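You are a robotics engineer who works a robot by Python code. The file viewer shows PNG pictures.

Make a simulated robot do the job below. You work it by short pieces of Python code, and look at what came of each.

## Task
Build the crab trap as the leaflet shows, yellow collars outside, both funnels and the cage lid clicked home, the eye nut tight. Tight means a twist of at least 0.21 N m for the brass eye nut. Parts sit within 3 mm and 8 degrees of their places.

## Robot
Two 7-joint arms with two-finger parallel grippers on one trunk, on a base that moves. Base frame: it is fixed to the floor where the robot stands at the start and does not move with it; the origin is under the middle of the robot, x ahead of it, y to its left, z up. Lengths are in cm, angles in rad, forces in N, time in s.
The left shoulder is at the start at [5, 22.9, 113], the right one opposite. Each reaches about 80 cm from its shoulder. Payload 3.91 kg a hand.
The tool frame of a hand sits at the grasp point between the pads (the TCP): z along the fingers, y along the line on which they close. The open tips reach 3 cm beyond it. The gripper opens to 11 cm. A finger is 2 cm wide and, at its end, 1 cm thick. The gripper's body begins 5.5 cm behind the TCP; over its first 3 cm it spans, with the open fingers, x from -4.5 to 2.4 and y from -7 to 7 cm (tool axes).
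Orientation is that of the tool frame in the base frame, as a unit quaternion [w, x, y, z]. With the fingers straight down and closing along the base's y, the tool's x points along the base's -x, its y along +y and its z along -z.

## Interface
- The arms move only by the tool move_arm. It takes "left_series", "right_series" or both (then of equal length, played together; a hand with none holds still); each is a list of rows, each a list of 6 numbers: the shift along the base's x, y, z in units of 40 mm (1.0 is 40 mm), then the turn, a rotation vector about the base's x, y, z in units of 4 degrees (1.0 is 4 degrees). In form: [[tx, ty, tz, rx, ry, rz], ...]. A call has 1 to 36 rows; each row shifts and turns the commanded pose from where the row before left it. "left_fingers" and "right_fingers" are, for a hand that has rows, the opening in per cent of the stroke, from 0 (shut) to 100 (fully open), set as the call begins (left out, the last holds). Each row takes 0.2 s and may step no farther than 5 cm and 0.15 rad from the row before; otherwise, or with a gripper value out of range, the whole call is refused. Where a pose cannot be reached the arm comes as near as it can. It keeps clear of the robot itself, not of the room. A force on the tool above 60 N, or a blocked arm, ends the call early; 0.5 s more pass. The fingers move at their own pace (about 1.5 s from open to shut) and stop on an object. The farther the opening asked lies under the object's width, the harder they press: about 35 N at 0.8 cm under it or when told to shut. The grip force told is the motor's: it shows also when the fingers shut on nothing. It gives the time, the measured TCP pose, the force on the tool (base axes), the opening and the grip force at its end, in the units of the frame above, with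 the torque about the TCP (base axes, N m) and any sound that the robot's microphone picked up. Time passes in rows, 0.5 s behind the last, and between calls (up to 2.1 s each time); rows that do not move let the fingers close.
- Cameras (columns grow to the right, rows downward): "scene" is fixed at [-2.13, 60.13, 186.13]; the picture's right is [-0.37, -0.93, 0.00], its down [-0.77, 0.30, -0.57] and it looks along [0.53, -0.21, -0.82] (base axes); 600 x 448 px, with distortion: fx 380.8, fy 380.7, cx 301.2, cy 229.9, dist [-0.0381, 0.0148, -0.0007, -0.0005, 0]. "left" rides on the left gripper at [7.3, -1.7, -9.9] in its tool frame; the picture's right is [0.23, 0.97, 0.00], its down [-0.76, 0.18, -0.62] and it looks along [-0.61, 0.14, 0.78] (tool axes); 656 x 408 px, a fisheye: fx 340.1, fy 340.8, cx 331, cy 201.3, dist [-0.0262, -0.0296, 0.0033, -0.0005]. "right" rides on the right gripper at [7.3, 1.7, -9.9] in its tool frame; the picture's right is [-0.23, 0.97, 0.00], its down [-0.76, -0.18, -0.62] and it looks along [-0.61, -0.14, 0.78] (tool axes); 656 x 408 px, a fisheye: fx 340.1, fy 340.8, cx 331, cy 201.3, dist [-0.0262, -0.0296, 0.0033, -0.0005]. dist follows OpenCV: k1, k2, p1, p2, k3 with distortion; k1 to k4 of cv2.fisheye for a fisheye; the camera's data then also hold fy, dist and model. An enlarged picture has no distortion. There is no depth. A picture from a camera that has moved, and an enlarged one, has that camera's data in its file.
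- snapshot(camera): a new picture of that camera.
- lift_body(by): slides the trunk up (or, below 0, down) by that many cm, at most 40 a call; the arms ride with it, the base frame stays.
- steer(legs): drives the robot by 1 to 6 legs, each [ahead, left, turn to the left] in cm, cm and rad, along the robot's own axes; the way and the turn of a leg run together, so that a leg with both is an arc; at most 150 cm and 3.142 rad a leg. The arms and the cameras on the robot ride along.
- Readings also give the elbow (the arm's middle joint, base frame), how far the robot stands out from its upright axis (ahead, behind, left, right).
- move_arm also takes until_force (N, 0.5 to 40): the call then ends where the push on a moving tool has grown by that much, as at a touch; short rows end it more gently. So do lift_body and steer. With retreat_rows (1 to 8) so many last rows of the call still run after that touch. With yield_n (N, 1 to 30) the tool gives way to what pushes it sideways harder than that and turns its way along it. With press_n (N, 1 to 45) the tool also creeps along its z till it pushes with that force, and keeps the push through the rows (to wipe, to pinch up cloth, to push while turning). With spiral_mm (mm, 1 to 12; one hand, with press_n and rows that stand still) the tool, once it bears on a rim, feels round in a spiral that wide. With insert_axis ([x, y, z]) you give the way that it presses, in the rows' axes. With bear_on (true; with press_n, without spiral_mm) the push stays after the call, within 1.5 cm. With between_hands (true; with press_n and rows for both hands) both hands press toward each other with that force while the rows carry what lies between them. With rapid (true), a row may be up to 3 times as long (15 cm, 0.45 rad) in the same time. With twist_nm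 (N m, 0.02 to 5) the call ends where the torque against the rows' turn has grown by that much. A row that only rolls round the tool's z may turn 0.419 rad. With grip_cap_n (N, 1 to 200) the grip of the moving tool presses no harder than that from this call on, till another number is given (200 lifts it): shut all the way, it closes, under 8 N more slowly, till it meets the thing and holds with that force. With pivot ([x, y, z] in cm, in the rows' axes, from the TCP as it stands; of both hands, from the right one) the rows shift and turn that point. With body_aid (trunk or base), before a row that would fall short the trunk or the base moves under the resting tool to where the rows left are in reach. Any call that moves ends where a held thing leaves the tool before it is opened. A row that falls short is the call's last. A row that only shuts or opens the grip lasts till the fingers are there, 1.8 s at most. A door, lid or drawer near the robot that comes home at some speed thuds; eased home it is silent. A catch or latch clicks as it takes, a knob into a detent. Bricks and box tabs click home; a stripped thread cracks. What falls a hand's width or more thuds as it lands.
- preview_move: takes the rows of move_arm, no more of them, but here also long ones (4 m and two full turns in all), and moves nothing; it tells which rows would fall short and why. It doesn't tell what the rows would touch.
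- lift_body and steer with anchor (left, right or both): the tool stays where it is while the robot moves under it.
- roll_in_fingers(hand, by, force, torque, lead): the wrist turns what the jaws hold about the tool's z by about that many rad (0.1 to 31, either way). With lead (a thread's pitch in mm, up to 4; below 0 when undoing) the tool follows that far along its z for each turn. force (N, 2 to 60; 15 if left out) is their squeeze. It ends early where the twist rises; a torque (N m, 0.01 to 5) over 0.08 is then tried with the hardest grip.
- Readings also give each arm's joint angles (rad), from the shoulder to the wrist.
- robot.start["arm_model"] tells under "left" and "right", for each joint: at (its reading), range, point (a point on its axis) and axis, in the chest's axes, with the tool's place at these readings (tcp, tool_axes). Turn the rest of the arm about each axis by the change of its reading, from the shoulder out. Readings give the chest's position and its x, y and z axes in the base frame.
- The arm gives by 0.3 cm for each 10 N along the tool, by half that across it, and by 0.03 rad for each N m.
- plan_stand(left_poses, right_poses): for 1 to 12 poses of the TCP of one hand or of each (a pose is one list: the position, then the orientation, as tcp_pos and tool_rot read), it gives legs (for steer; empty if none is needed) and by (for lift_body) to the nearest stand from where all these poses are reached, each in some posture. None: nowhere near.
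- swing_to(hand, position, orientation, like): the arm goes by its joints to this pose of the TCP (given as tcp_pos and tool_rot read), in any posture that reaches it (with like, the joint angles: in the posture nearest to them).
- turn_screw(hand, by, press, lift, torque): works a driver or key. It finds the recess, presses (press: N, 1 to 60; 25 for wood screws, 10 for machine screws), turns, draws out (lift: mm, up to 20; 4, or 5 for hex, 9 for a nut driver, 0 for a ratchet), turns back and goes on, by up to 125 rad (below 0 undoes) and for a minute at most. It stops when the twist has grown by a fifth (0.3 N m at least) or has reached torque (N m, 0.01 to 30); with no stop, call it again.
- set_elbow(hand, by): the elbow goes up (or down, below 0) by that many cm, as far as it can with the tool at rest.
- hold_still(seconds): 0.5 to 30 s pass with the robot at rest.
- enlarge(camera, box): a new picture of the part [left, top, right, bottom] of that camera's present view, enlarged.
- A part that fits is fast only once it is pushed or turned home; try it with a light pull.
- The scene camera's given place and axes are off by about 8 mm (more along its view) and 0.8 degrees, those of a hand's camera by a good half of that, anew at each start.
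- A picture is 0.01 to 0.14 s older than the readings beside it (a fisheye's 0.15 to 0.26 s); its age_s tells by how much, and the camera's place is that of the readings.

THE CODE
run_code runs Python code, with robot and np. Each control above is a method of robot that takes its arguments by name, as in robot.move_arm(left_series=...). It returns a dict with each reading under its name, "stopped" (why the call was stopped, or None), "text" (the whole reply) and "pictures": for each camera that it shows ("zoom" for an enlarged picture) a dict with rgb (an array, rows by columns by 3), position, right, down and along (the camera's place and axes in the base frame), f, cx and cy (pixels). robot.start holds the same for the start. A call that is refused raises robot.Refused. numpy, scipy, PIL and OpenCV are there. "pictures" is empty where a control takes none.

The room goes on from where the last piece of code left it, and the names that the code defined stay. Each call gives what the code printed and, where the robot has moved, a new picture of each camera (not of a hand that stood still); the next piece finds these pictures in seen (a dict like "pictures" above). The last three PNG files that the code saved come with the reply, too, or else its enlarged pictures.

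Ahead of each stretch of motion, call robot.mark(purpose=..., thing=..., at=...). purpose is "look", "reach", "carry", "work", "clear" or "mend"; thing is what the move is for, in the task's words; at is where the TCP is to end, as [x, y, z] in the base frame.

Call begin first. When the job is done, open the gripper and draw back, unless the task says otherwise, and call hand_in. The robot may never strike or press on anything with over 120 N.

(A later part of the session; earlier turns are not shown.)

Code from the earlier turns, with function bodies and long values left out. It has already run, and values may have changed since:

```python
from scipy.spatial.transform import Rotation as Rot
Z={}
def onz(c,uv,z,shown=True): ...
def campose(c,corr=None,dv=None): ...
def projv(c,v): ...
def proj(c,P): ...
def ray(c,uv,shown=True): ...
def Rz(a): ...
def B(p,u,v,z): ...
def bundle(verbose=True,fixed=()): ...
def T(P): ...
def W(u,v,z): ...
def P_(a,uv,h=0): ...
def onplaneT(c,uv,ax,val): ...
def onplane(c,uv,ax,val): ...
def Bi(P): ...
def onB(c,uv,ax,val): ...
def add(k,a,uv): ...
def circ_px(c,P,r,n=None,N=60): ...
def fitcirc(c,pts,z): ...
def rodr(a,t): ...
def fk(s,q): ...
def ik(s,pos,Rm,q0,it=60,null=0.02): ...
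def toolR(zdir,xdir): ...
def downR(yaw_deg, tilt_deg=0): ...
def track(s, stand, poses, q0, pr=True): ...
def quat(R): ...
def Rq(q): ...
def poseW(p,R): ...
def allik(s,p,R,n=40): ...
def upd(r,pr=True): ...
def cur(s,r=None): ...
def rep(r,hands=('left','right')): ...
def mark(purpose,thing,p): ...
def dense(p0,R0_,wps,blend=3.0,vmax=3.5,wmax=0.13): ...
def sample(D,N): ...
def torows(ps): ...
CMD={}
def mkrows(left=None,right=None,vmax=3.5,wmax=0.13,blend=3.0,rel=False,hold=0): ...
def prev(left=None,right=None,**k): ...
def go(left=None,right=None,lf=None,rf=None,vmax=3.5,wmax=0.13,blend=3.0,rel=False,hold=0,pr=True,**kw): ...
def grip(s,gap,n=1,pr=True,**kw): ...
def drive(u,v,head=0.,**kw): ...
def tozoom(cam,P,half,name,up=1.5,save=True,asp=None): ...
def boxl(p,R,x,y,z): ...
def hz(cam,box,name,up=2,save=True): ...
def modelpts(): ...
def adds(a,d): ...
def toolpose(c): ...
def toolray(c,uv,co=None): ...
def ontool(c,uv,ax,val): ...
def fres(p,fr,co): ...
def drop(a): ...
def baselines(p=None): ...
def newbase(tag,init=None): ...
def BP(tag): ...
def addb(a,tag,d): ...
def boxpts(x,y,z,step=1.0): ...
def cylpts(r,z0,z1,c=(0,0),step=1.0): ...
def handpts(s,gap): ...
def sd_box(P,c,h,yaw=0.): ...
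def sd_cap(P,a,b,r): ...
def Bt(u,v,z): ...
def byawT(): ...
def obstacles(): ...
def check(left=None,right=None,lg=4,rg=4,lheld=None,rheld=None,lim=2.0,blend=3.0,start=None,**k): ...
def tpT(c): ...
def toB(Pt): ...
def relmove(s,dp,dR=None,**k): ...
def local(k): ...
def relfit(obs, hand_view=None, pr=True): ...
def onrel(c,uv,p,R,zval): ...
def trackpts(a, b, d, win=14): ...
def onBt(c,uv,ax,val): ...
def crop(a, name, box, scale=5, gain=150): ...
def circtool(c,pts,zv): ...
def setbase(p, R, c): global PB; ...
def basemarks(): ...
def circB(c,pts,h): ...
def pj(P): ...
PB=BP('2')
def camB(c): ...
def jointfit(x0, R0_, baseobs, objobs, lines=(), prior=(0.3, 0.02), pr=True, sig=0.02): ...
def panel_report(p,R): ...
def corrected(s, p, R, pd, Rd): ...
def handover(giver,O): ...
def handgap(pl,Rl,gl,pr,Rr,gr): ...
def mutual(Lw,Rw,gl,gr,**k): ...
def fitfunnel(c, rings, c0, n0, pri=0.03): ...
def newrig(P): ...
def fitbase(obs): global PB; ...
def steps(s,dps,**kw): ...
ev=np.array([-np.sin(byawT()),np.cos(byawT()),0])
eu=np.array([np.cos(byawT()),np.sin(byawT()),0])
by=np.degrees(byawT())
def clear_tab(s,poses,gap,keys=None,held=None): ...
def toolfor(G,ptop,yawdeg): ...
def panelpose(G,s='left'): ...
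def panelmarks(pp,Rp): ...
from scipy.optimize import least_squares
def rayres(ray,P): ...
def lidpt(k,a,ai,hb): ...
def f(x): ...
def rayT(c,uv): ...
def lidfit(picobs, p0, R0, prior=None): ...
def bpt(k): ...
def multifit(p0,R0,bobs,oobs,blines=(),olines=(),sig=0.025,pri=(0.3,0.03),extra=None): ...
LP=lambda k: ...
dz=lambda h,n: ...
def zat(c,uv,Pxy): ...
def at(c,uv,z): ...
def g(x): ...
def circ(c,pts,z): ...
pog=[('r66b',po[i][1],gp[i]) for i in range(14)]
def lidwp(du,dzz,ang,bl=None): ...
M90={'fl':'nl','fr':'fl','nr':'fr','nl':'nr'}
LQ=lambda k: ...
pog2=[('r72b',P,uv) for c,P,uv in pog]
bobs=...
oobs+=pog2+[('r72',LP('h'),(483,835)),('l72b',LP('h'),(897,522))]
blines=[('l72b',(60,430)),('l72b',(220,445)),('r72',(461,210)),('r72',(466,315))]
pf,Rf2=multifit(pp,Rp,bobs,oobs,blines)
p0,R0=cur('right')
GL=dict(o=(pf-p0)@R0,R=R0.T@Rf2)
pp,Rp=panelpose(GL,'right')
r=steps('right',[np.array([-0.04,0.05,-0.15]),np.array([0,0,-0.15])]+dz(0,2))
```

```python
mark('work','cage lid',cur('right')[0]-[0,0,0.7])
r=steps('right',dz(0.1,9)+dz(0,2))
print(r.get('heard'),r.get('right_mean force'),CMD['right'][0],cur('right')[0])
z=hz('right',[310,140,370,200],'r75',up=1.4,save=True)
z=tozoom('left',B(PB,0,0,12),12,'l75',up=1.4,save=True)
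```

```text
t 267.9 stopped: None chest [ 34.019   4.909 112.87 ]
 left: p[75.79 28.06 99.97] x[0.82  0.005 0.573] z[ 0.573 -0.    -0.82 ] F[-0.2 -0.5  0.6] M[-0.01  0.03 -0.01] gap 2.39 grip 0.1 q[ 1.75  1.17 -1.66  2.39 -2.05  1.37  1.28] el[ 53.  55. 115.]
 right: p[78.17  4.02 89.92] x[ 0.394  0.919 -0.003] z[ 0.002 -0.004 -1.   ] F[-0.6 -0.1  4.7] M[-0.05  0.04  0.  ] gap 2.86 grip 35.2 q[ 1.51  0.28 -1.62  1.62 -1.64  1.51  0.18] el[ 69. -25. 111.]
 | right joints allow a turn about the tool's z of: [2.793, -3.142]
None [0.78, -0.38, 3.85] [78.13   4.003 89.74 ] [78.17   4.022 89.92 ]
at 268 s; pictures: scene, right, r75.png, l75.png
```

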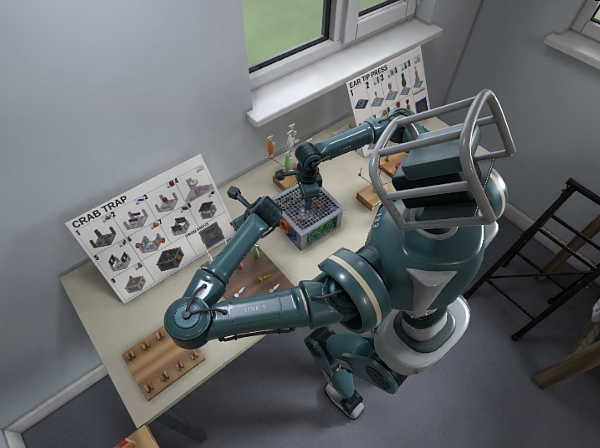

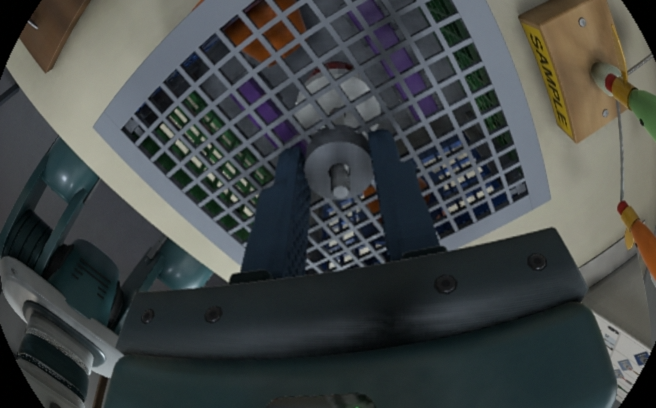

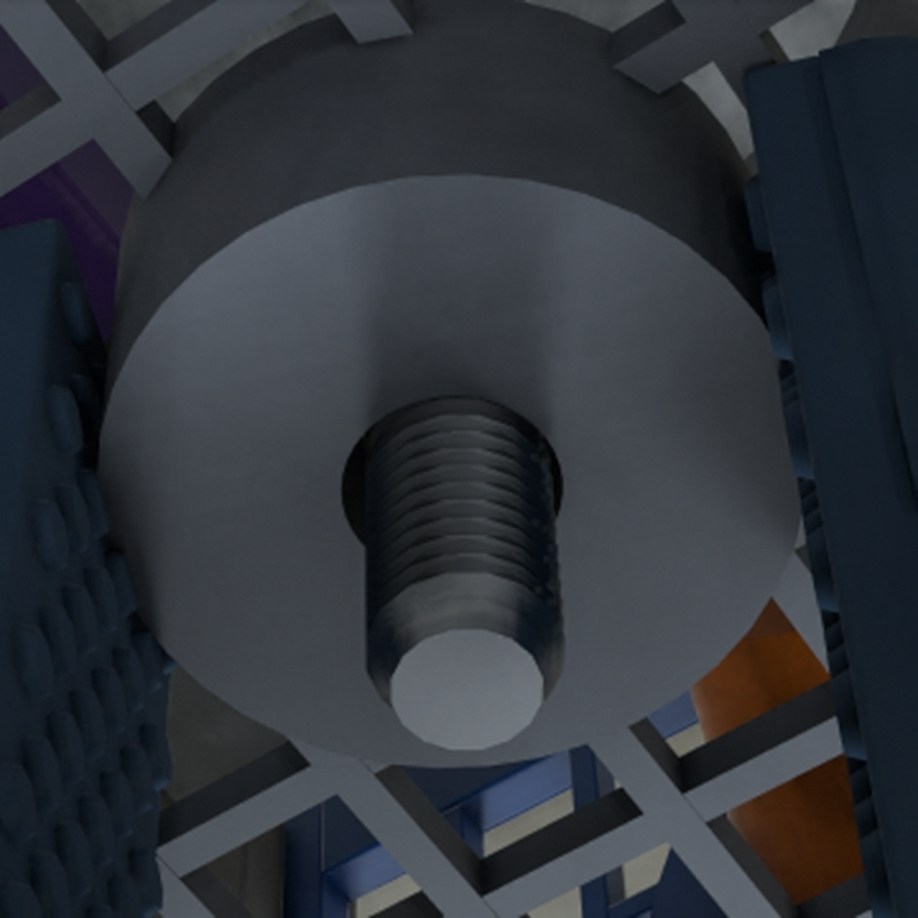

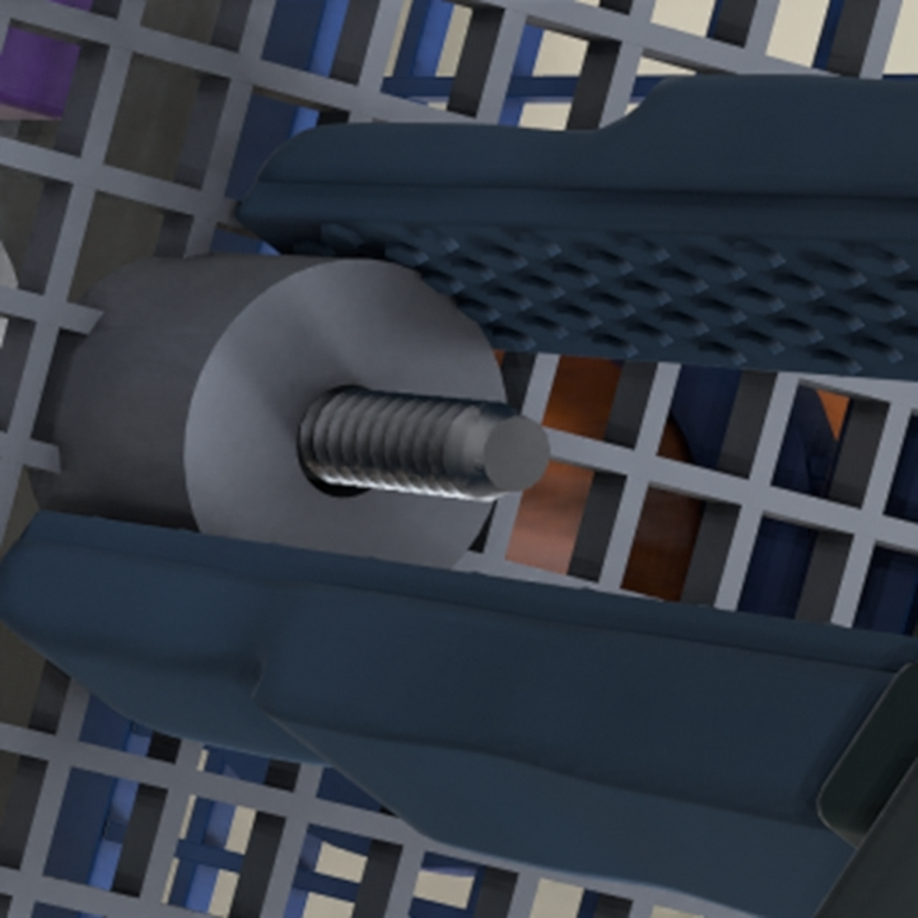

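```python
r=steps('right',dz(0.2,6)+dz(0,2))
print(r.get('heard'),r.get('right_mean force'),CMD['right'][0],cur('right')[0])
z=hz('right',[310,140,370,200],'r76',up=1.4,save=True)
```

```text
t 269.6 stopped: None chest [ 33.766   4.944 112.86 ]
 left: p[ 75.74  28.06 100.  ] x[0.819 0.005 0.574] z[ 0.574 -0.    -0.819] F[ 0.2  1.1 -0.7] M[ 0.03 -0.02  0.01] gap 2.39 grip 0.1 q[ 1.75  1.17 -1.66  2.39 -2.05  1.37  1.28] el[ 53.  56. 115.]
 right: p[78.17  4.02 89.92] x[ 0.394  0.919 -0.003] z[ 0.002 -0.004 -1.   ] F[-2.1 -4.3 28.8] M[-0.13  0.29  0.05] gap 2.86 grip 34.8 q[ 1.5   0.28 -1.62  1.61 -1.64  1.51  0.17] el[ 69. -25. 111.]
 | right joints allow a turn about the tool's z of: [2.793, -3.142]
None [-0.59, -4.77, 28.41] [78.13   4.003 88.54 ] [78.17   4.022 89.92 ]
at 270 s; pictures: scene, r76.png
```

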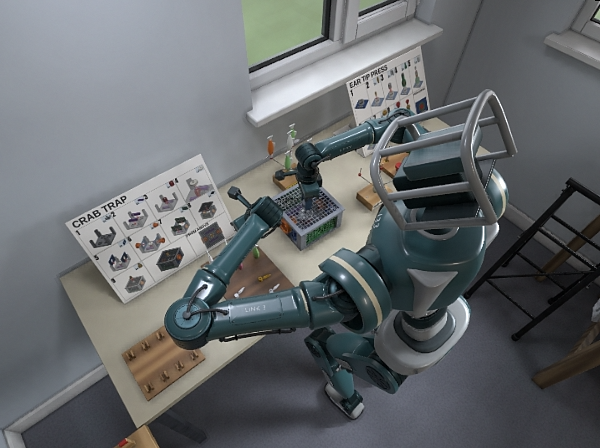

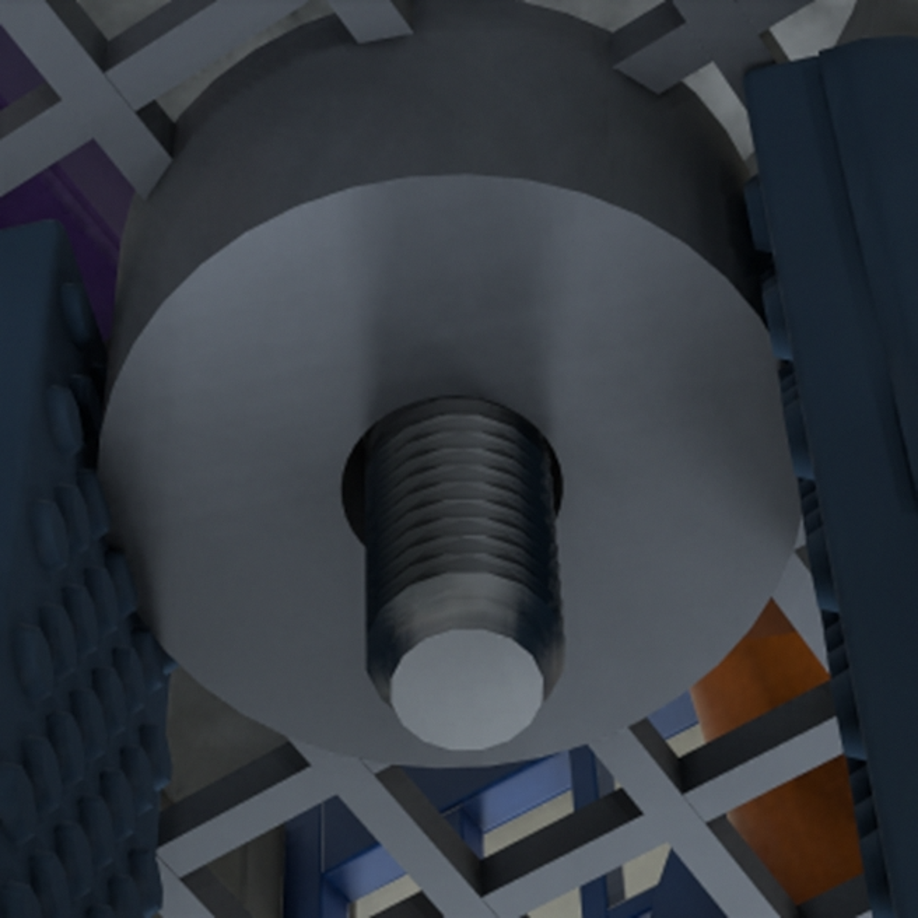

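```python
z=hz('scene',[160,202,194,236],'leaf7',up=1.8,save=True)
z=hz('scene',[172,152,216,202],'leaf4',up=1.8,save=True)
z=hz('left',[112,0,182,38],'leafC',up=2,save=True)
```

```text
at 270 s; pictures: leaf7.png, leaf4.png, leafC.png
```

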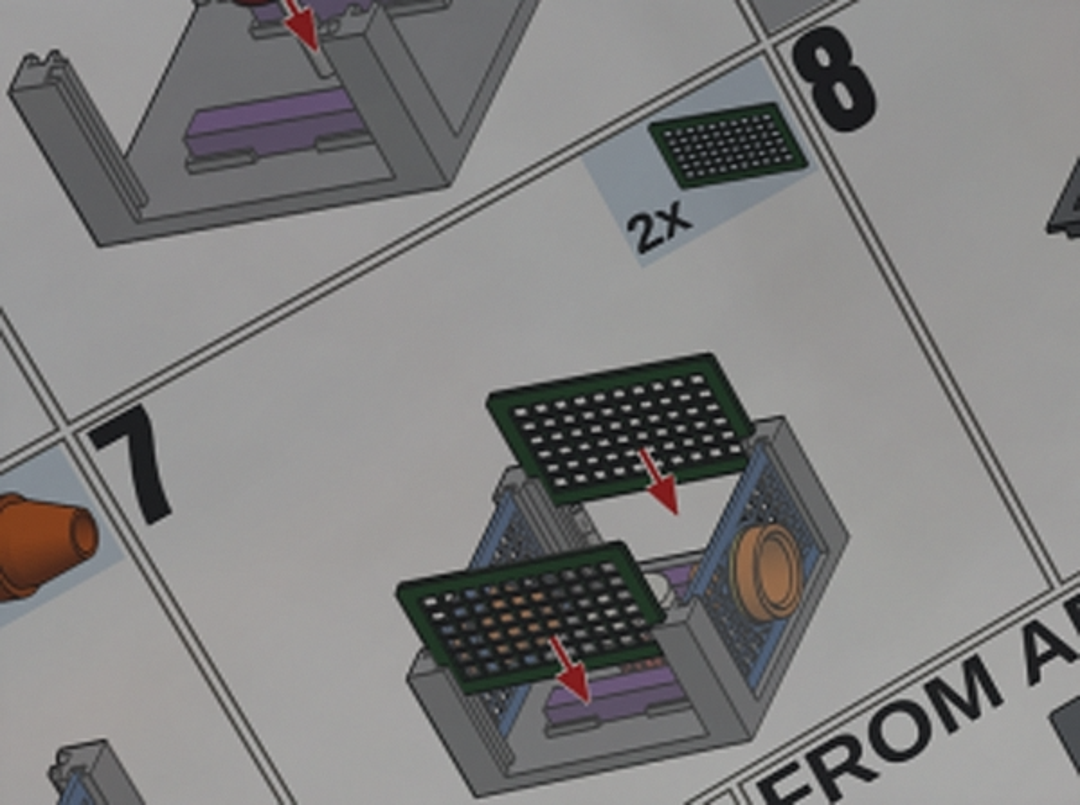

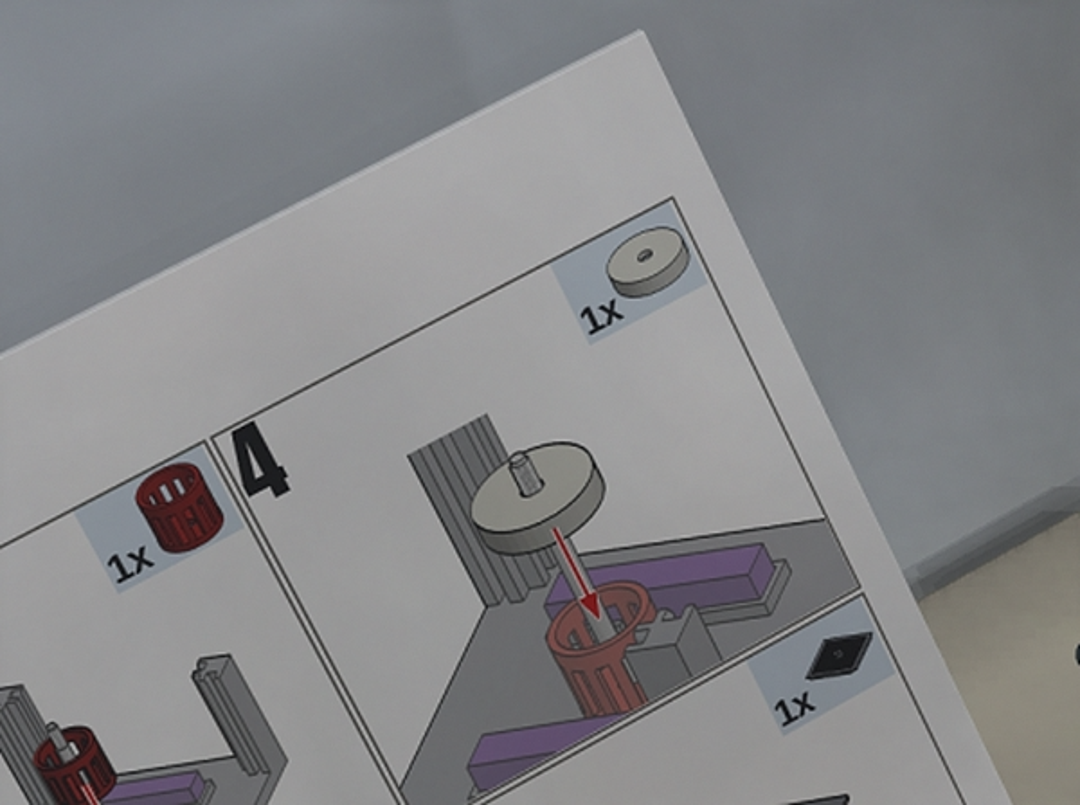

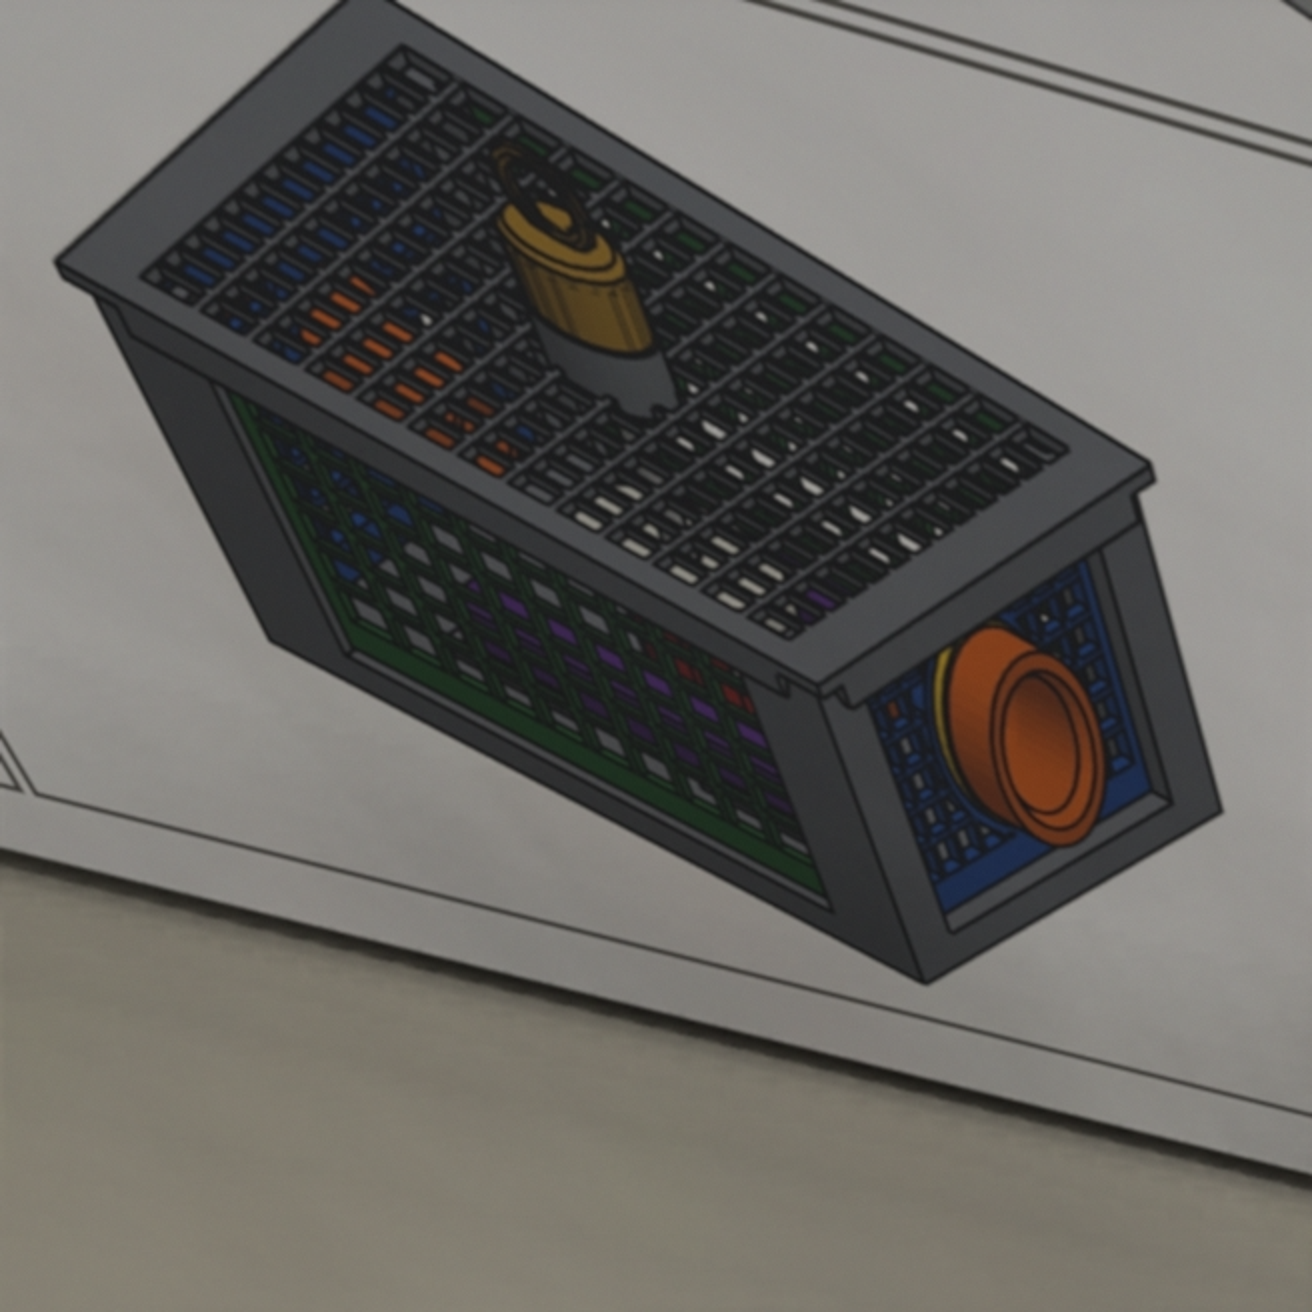

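```python
c=Z['leafC']
def camray(uv):
    return np.array([((uv[0]+0.5)/c['up']-0.5-c['cx'])/c['f'],((uv[1]+0.5)/c['up']-0.5-c['cy'])/c['f'],1.])
def pts(h,fin,a2):
    a=8.77; L=9.19; I=7.79; o=a-fin
    return [((-a,-a,0),(271,640)),((a,-a,0),(925,984)),((a,a,0),(1222,811)),((-o,-a,.8),(349,652)),((o,-a,.8),(833,912)),((a,-o,.8),(950,932)),((a,o,.8),(1172,802)),
    ((-L,-L,h),(57,262)),((L,-L,h),(820,686)),((L,L,h),(1150,464)),((-I,-I,h),(140,277)),((-I,I,h),(404,44)),((I,I,h),(1070,447)),((I,-I,h),(790,641)),((a2,0,5.05),(1047,749))]
def gg(x):
    az,el,h,fin,a2=x[6:11]; Rp_=Rot.from_rotvec(x[:3]).as_matrix()
    rt=np.array([np.cos(az),np.sin(az),0]); upv=np.array([-np.sin(az)*np.sin(el),np.cos(az)*np.sin(el),np.cos(el)])
    out=[]
    for P,uv in pts(h,fin,a2):
        P=np.array(P,float); Q=Rp_@np.array([P@rt,-(P@upv),0])+x[3:6]
        out+=list((Q[:2]/Q[2]-camray(uv)[:2])*c['f']*c['up'])
    out.append((a2-9.72)/0.05)
    return np.array(out)
best=None; rng=np.random.default_rng(0)
for i in range(40):
    x0=np.r_[rng.normal(0,0.6,3),camray((640,560))*100,0.6,0.5,9.8,2.2,9.72]
    s=least_squares(gg,x0)
    if best is None or s.cost<best.cost: best=s
print(best.x,np.degrees(best.x[6:8]),np.std(best.fun),np.sqrt(np.diag(np.linalg.inv(best.jac.T@best.jac)))[8]*np.std(best.fun))
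```

```text
[  1.075  -0.004   0.245 -57.194 -56.73   80.953   0.609   0.543   9.452   2.307   9.688] [34.909 31.098] 1.9222932465585445 0.11604750531371784
at 270 s; pictures: none, as the robot has not moved
```

```python
z=hz('left',[238,0,322,58],'leafD',up=2,save=True)
z=hz('left',[140,4,184,38],'leafE',up=2,save=True)
z=hz('left',[108,0,152,30],'leafF',up=2,save=True)
```

```text
at 270 s; pictures: leafD.png, leafE.png, leafF.png
```

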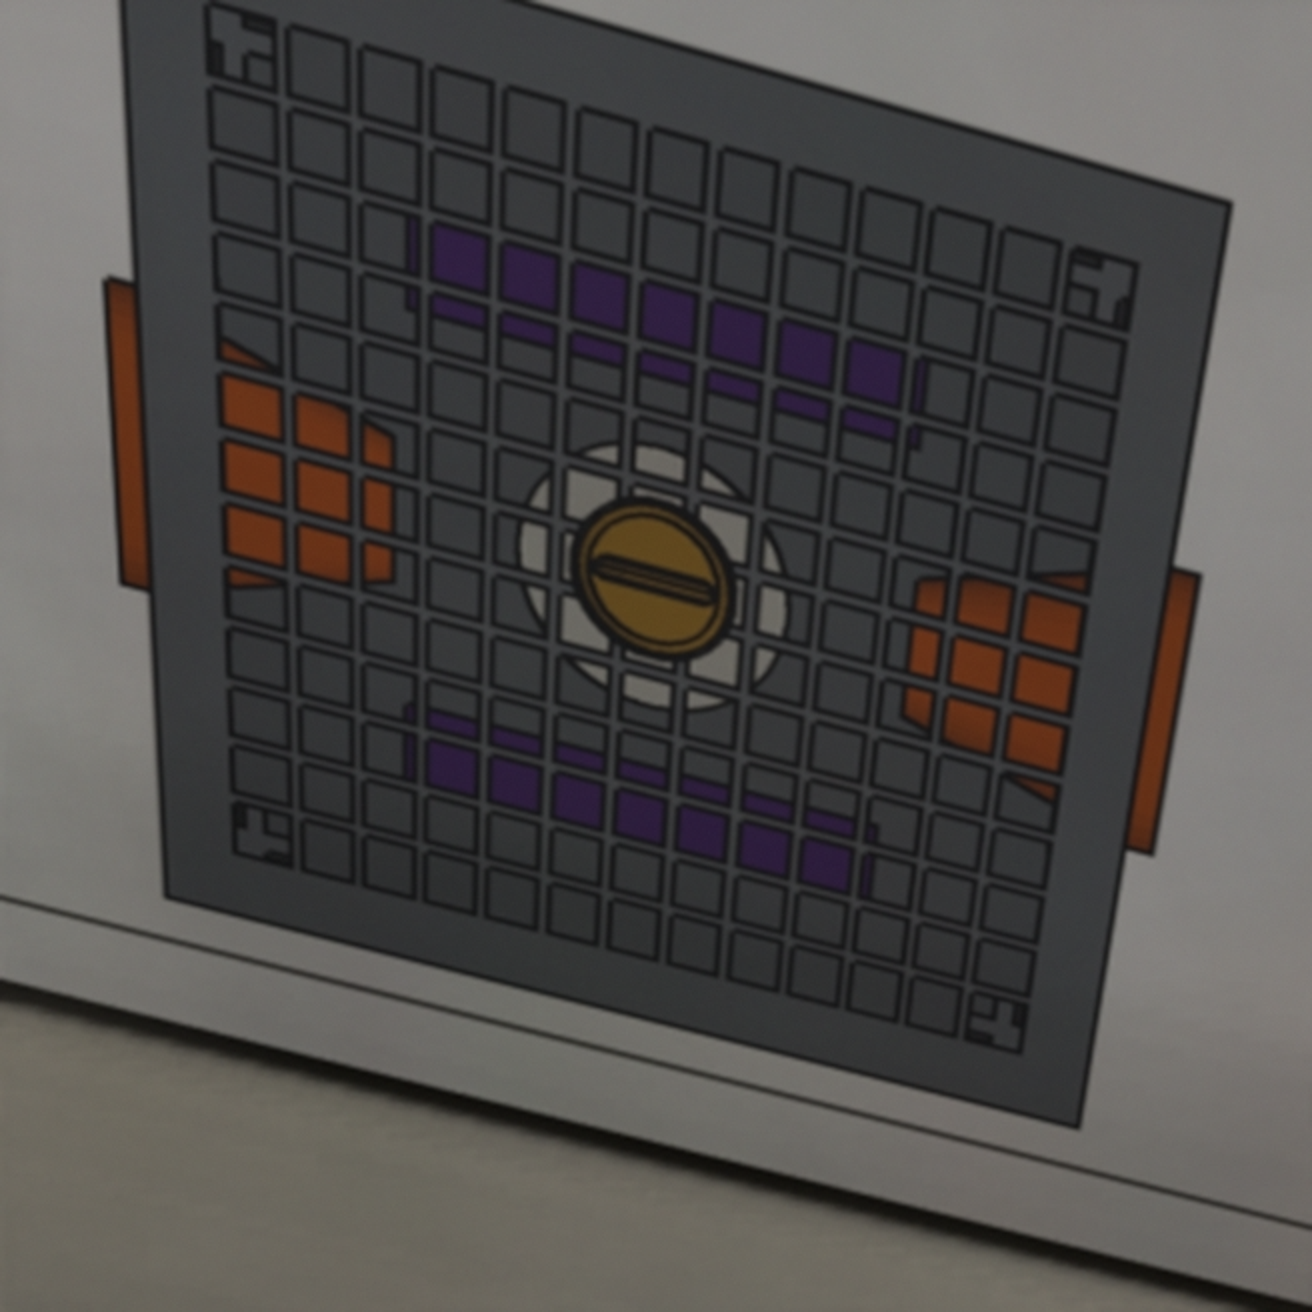

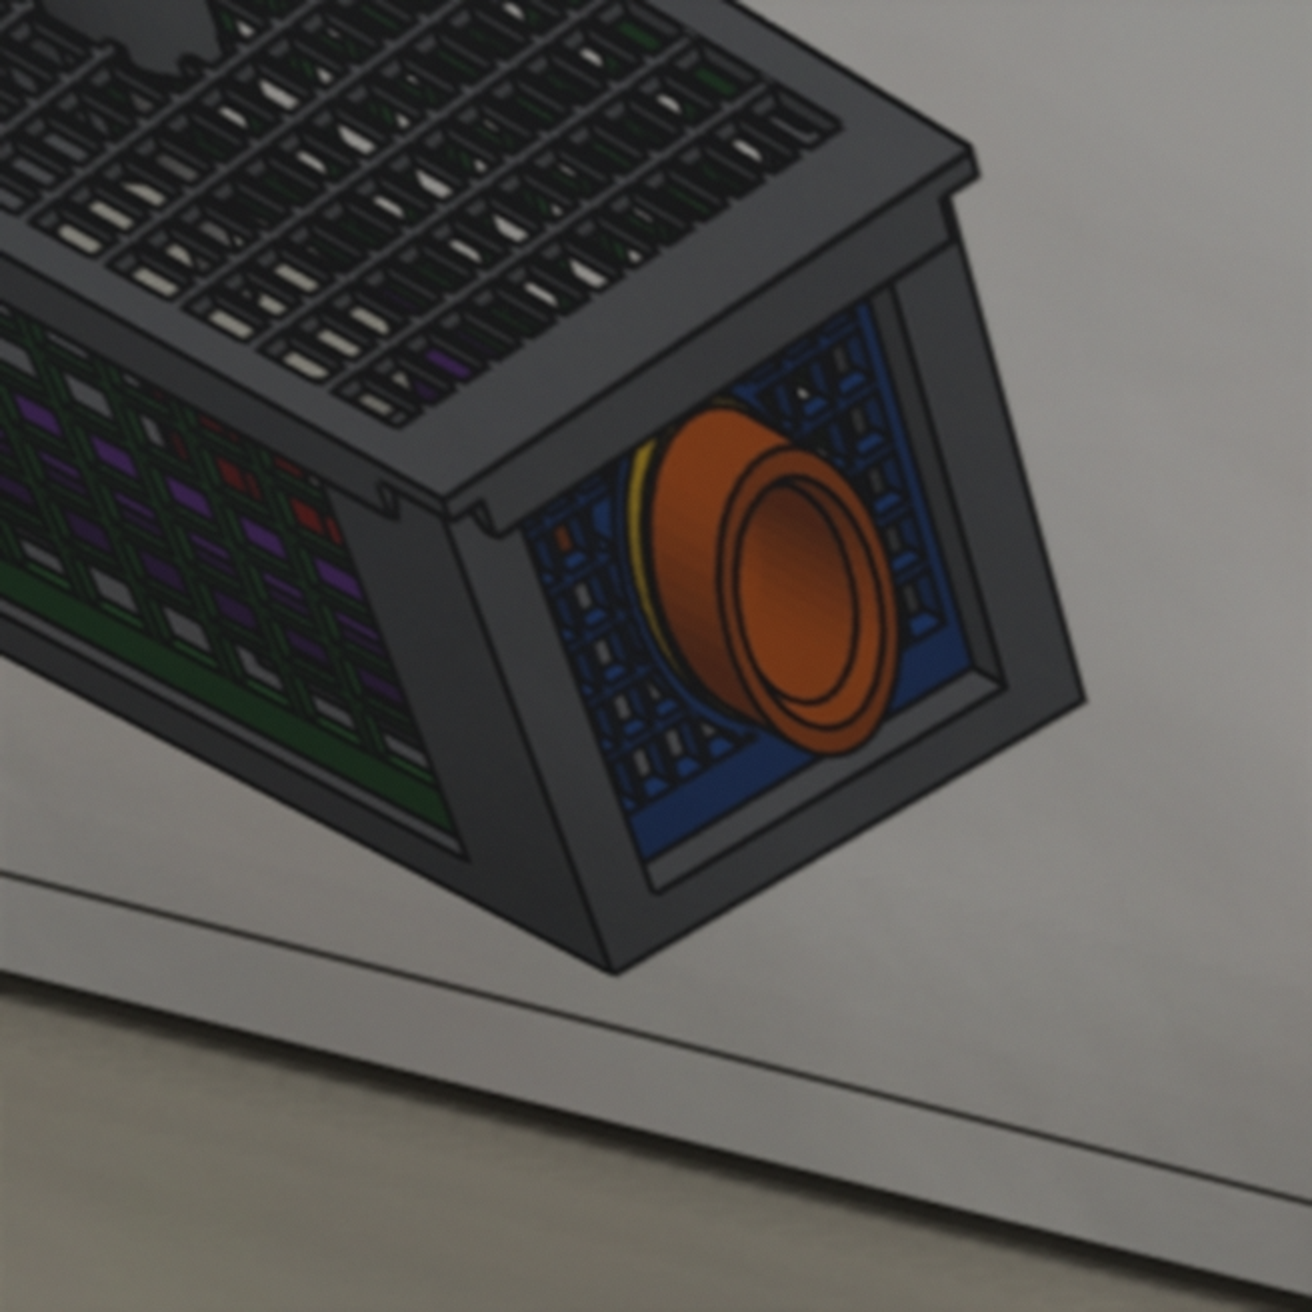

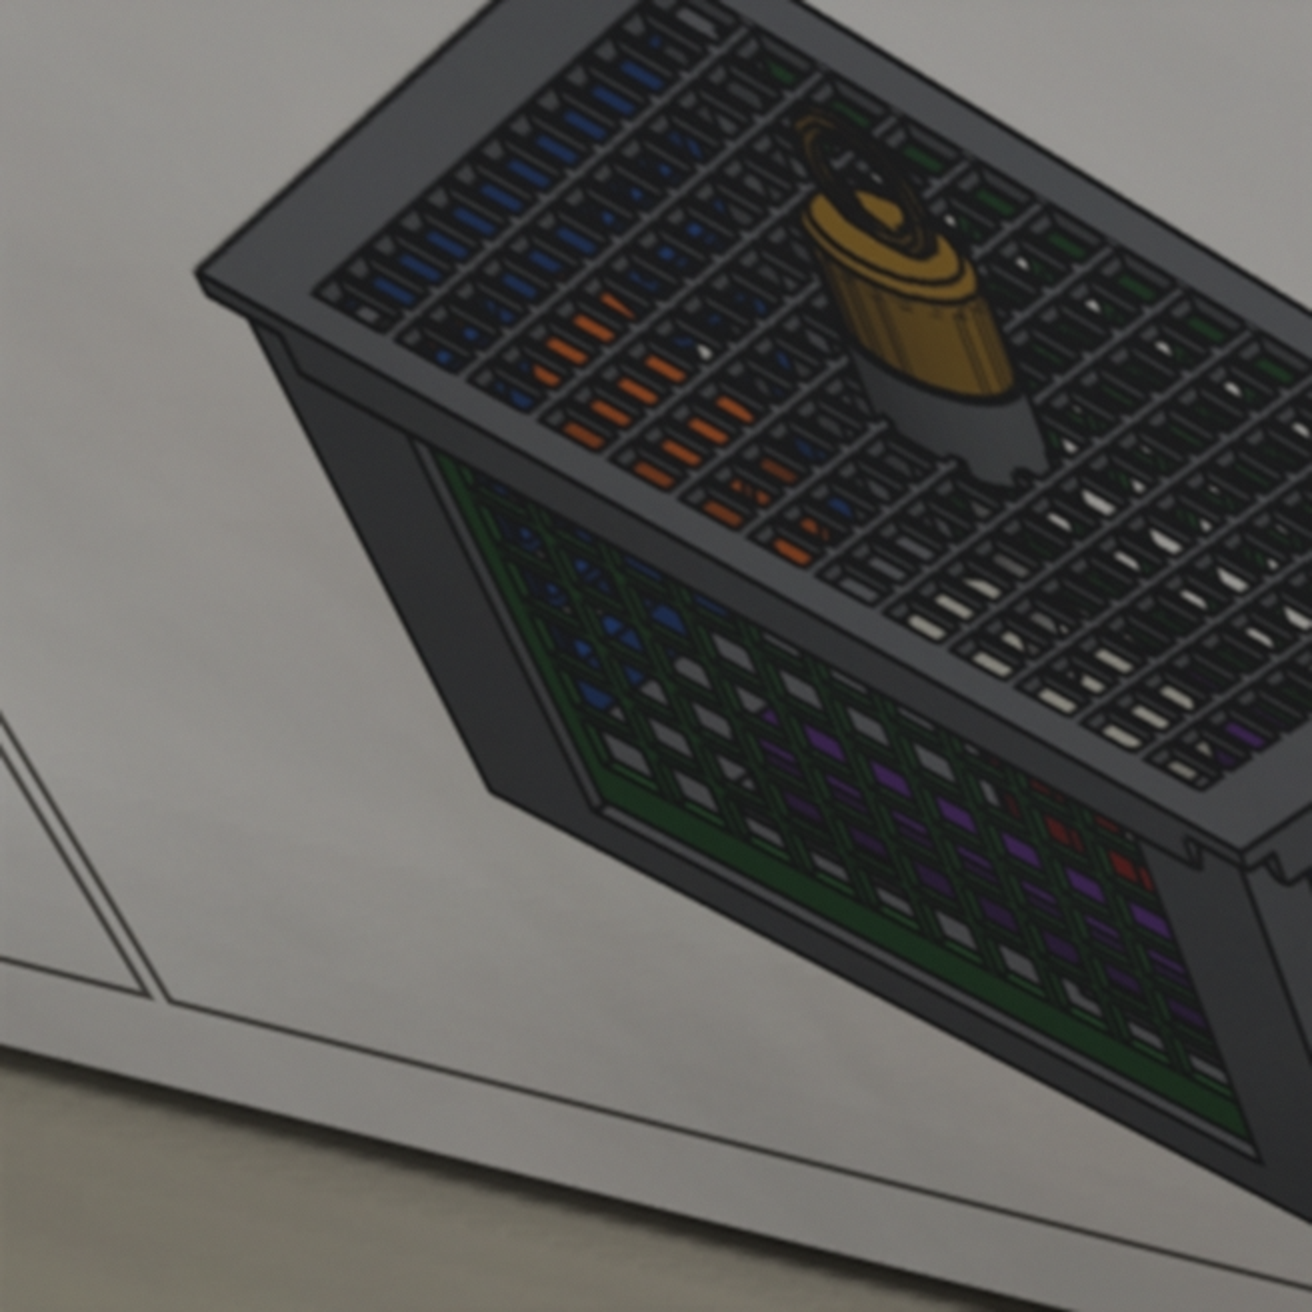

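```python
top=[((-7.79,7.79),(207,4)),((7.79,7.79),(1137,263)),((7.79,-7.79),(1021,1053)),((-7.79,-7.79),(235,854)),((9.19,9.19),(1231,203)),((9.19,-9.19),(1079,1127)),((-9.19,-9.19),(166,896))]
rt_=[rayT('leafD',uv) for P,uv in top]
def ptsE(h,fin,a2,hz_):
    a=8.77; L=9.19; I=7.79; o=a-fin
    return [('leafF',(-a,-a,0),(492,792)),('leafE',(a,-a,0),(614,974)),('leafE',(a,a,0),(1084,700)),('leafF',(-o,-a,.8),(598,809)),('leafE',(o,-a,.8),(468,860)),('leafE',(a,-o,.8),(657,891)),('leafE',(a,o,.8),(1005,687)),
    ('leafF',(-L,-L,h),(197,272)),('leafE',(L,-L,h),(443,497)),('leafE',(L,L,h),(971,148)),('leafF',(-I,-I,h),(314,294)),('leafC',(-I,I,h),(404,44)),('leafE',(I,I,h),(843,126)),('leafE',(I,-I,h),(397,427)),('leafE',(a2,0,hz_),(808,601)),
    ('leafE',(L,L,h-0.39),(979,177))]
re_=[rayT(c_,uv) for c_,P,uv in ptsE(9.8,2.2,9.72,5.05)]
def g2(x,persp=True):
    Rp_=Rot.from_rotvec(x[:3]).as_matrix(); o=np.array([x[3],x[4],80.]); out=[]
    for (P,uv),ry in zip(top,rt_): out+=list(rayres(ry,o+Rp_@np.array([P[0]*x[5],P[1]*x[5],0])+Rp_@np.array([0,x[6],0]))/0.01)
    az,el,h,fin,a2,k,sx,sy,sc=x[7:16]
    rt=np.array([np.cos(az),np.sin(az),0]); upv=np.array([-np.sin(az)*np.sin(el),np.cos(az)*np.sin(el),np.cos(el)]); fw=np.cross(upv,rt)
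    for (c_,P,uv),ry in zip(ptsE(h,fin,a2,5.05),re_):
        P=np.array(P,float)-[0,0,6]; w=1/(1+(k if persp else 0)*(P@fw))
        out+=list(rayres(ry,o+Rp_@np.array([sx+sc*w*(P@rt),sy+sc*w*(P@upv),0]))/0.01)
    out+=[(a2-9.72)/0.05,k/0.1,(x[6]-3)/0.01]
    return np.array(out)
print(T(onz(Z['leafD'],(650,580),82)),T(onz(Z['leafE'],(443,497),82)))
Rp0=np.c_[[0,-1,0],[0.5,0,0.866],[-0.866,0,0.5]]
for persp in (False,True):
    x0=np.r_[Rot.from_matrix(Rp0).as_rotvec(),90,34,0.4,3,0.6,0.5,9.8,2.2,9.72,0,-14,2,0.4]
    s=least_squares(g2,x0,args=(persp,)); sd=np.sqrt(np.diag(np.linalg.pinv(s.jac.T@s.jac)))*np.std(s.fun)
    print(persp,s.x.round(3),np.degrees(s.x[7:9]),'rms',np.std(s.fun),'sd h',sd[9])
```

```text
[90.745 33.775 82.   ] [90.285 47.496 82.   ]
False [  0.815  -0.816  -1.413  88.968  33.673   0.358   3.      0.61    0.554   9.777   2.314   9.652   0.    -14.504   3.651   0.336] [34.975 31.743] rms 1.2712298124170103 sd h 0.046623532821998735
True [  0.815  -0.816  -1.414  88.968  33.673   0.358   3.      0.61    0.554   9.776   2.313   9.655  -0.    -14.505   3.649   0.336] [34.957 31.76 ] rms 1.2665934968118813 sd h 0.04647273783598353
at 270 s; pictures: none, as the robot has not moved
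```

```python
mark('work','cage lid',cur('right')[0]+[0,0,0.2])
r=steps('right',dz(-0.35,4)+dz(-0.1,3)+dz(0,3))
print(r.get('heard'),r.get('right_mean force'),CMD['right'][0],cur('right')[0])
z=hz('right',[310,140,370,200],'r77',up=1.4,save=True)
```

```text
t 271.7 stopped: None chest [ 34.011   4.827 112.85 ]
 left: p[75.87 28.06 99.97] x[0.82  0.005 0.573] z[ 0.573 -0.    -0.82 ] F[ 0.2  0.8 -0.1] M[ 0.   -0.02 -0.02] gap 2.39 grip 0.0 q[ 1.75  1.17 -1.66  2.39 -2.05  1.37  1.28] el[ 53.  56. 115.]
 right: p[78.24  3.91 90.15] x[ 0.396  0.918 -0.003] z[ 0.002 -0.004 -1.   ] F[ 0.6 -0.4 -0.4] M[0.01 0.01 0.02] gap 2.86 grip 35.0 q[ 1.51  0.28 -1.62  1.62 -1.63  1.52  0.18] el[ 69. -25. 111.]
 | right joints allow a turn about the tool's z of: [2.793, -3.142]
None [0.0, 0.09, -0.55] [78.13   4.003 90.24 ] [78.238  3.913 90.15 ]
at 272 s; pictures: scene, r77.png
```

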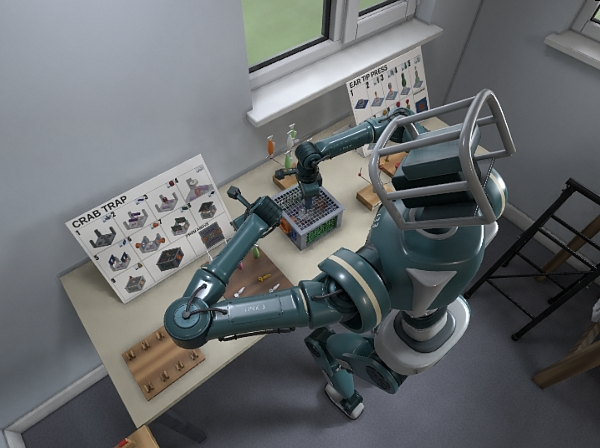

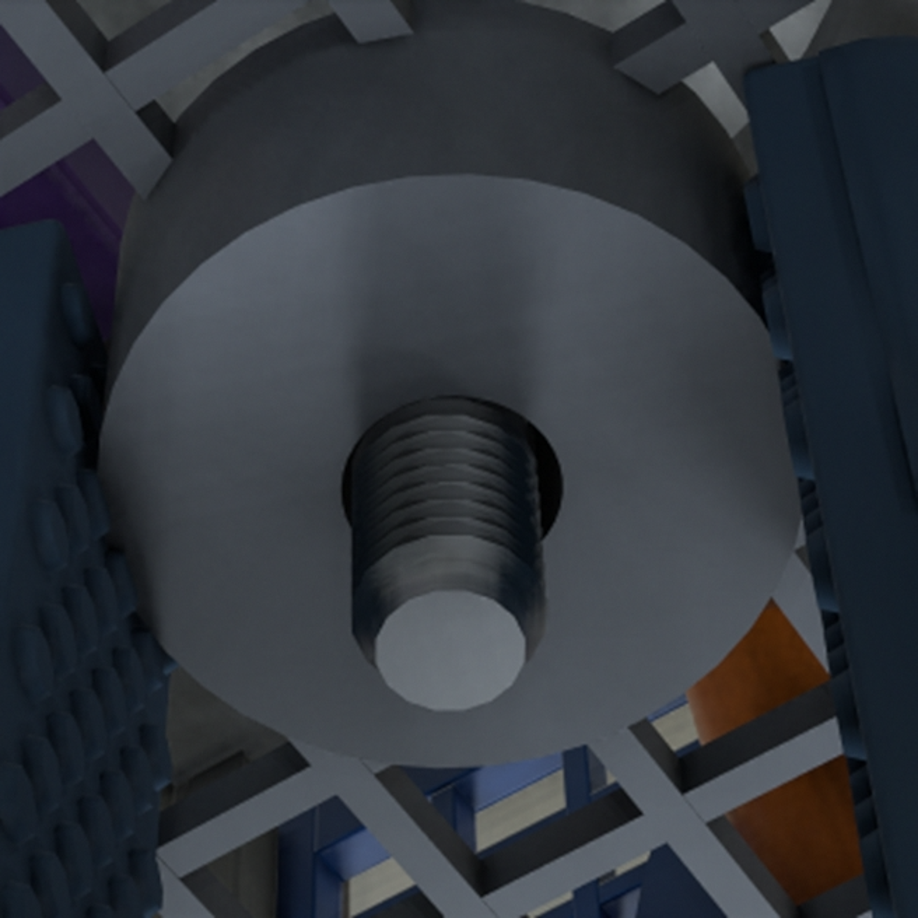

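```python
pc,Rc=CMD['right']
cen=pc+Rc@GL['o']
Rw=[lidwp(0,4.8,0,0.6),lidwp(-1.6,7.0,-15,1),lidwp(-2.9,8.0,-45,1),lidwp(-1.6,8.0,-75,1),lidwp(0,7.5,-90,0.6),lidwp(0,3.7,-90)]
pp_=boxpts((-9.2,9.2),(-9.2,9.2),(-0.4,0)); heldL=GL['o']+pp_@GL['R'].T
check(None,Rw+[lidwp(0,-0.3,-90)],rg=3.0,rheld=heldL,lim=2.5); prev(None,Rw)
mark('mend','cage lid',Rw[-1][0])
r=go(right=Rw,rel=True,vmax=1.8,hold=2)
print(r.get('heard'))
z=hz('right',[300,80,380,190],'r78',up=1.5,save=True)
z=hz('right',[200,0,460,220],'r78b',up=1.8,save=False)
z=tozoom('scene',B(PB,0,0,11),50,'s78',up=2,save=True)
z=tozoom('left',B(PB,0,3,11),95,'l78',up=2,save=True)
z=tozoom('left',B(PB,0,0,12),22,'l78b',up=1.5,save=False)
```

```text
right close: [('postnl', -0.1, 'held', [78, 4, 90]), ('postnr', -0.0, 'held', [78, 4, 90]), ('postfl', -0.0, 'held', [78, 4, 90]), ('postfr', -0.0, 'held', [78, 4, 90]), ('rod', 0.2, 'held', [78, 4, 91]), ('pR', 0.1, 'held', [78, 4, 90]), ('pL', 0.1, 'held', [78, 4, 90]), ('fL', 1.5, 'held', [78, 4, 90])]
rows 17 preview: every row is in reach
t 276.0 stopped: None chest [ 34.      4.916 112.39 ]
 right: p[78.29  3.74 93.88] x[ 0.919 -0.394 -0.008] z[-0.009 -0.001 -1.   ] F[ 0.6 -0.5 -0.8] M[-0.02  0.04 -0.02] gap 2.86 grip 34.8 q[ 1.61  0.29 -1.61  1.62 -1.52  1.54  1.74] el[ 69. -25. 114.]
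 | right joints allow a turn about the tool's z of: [1.222, -4.712]
None
at 276 s; pictures: scene, right, r78.png, s78.png, l78.png
```

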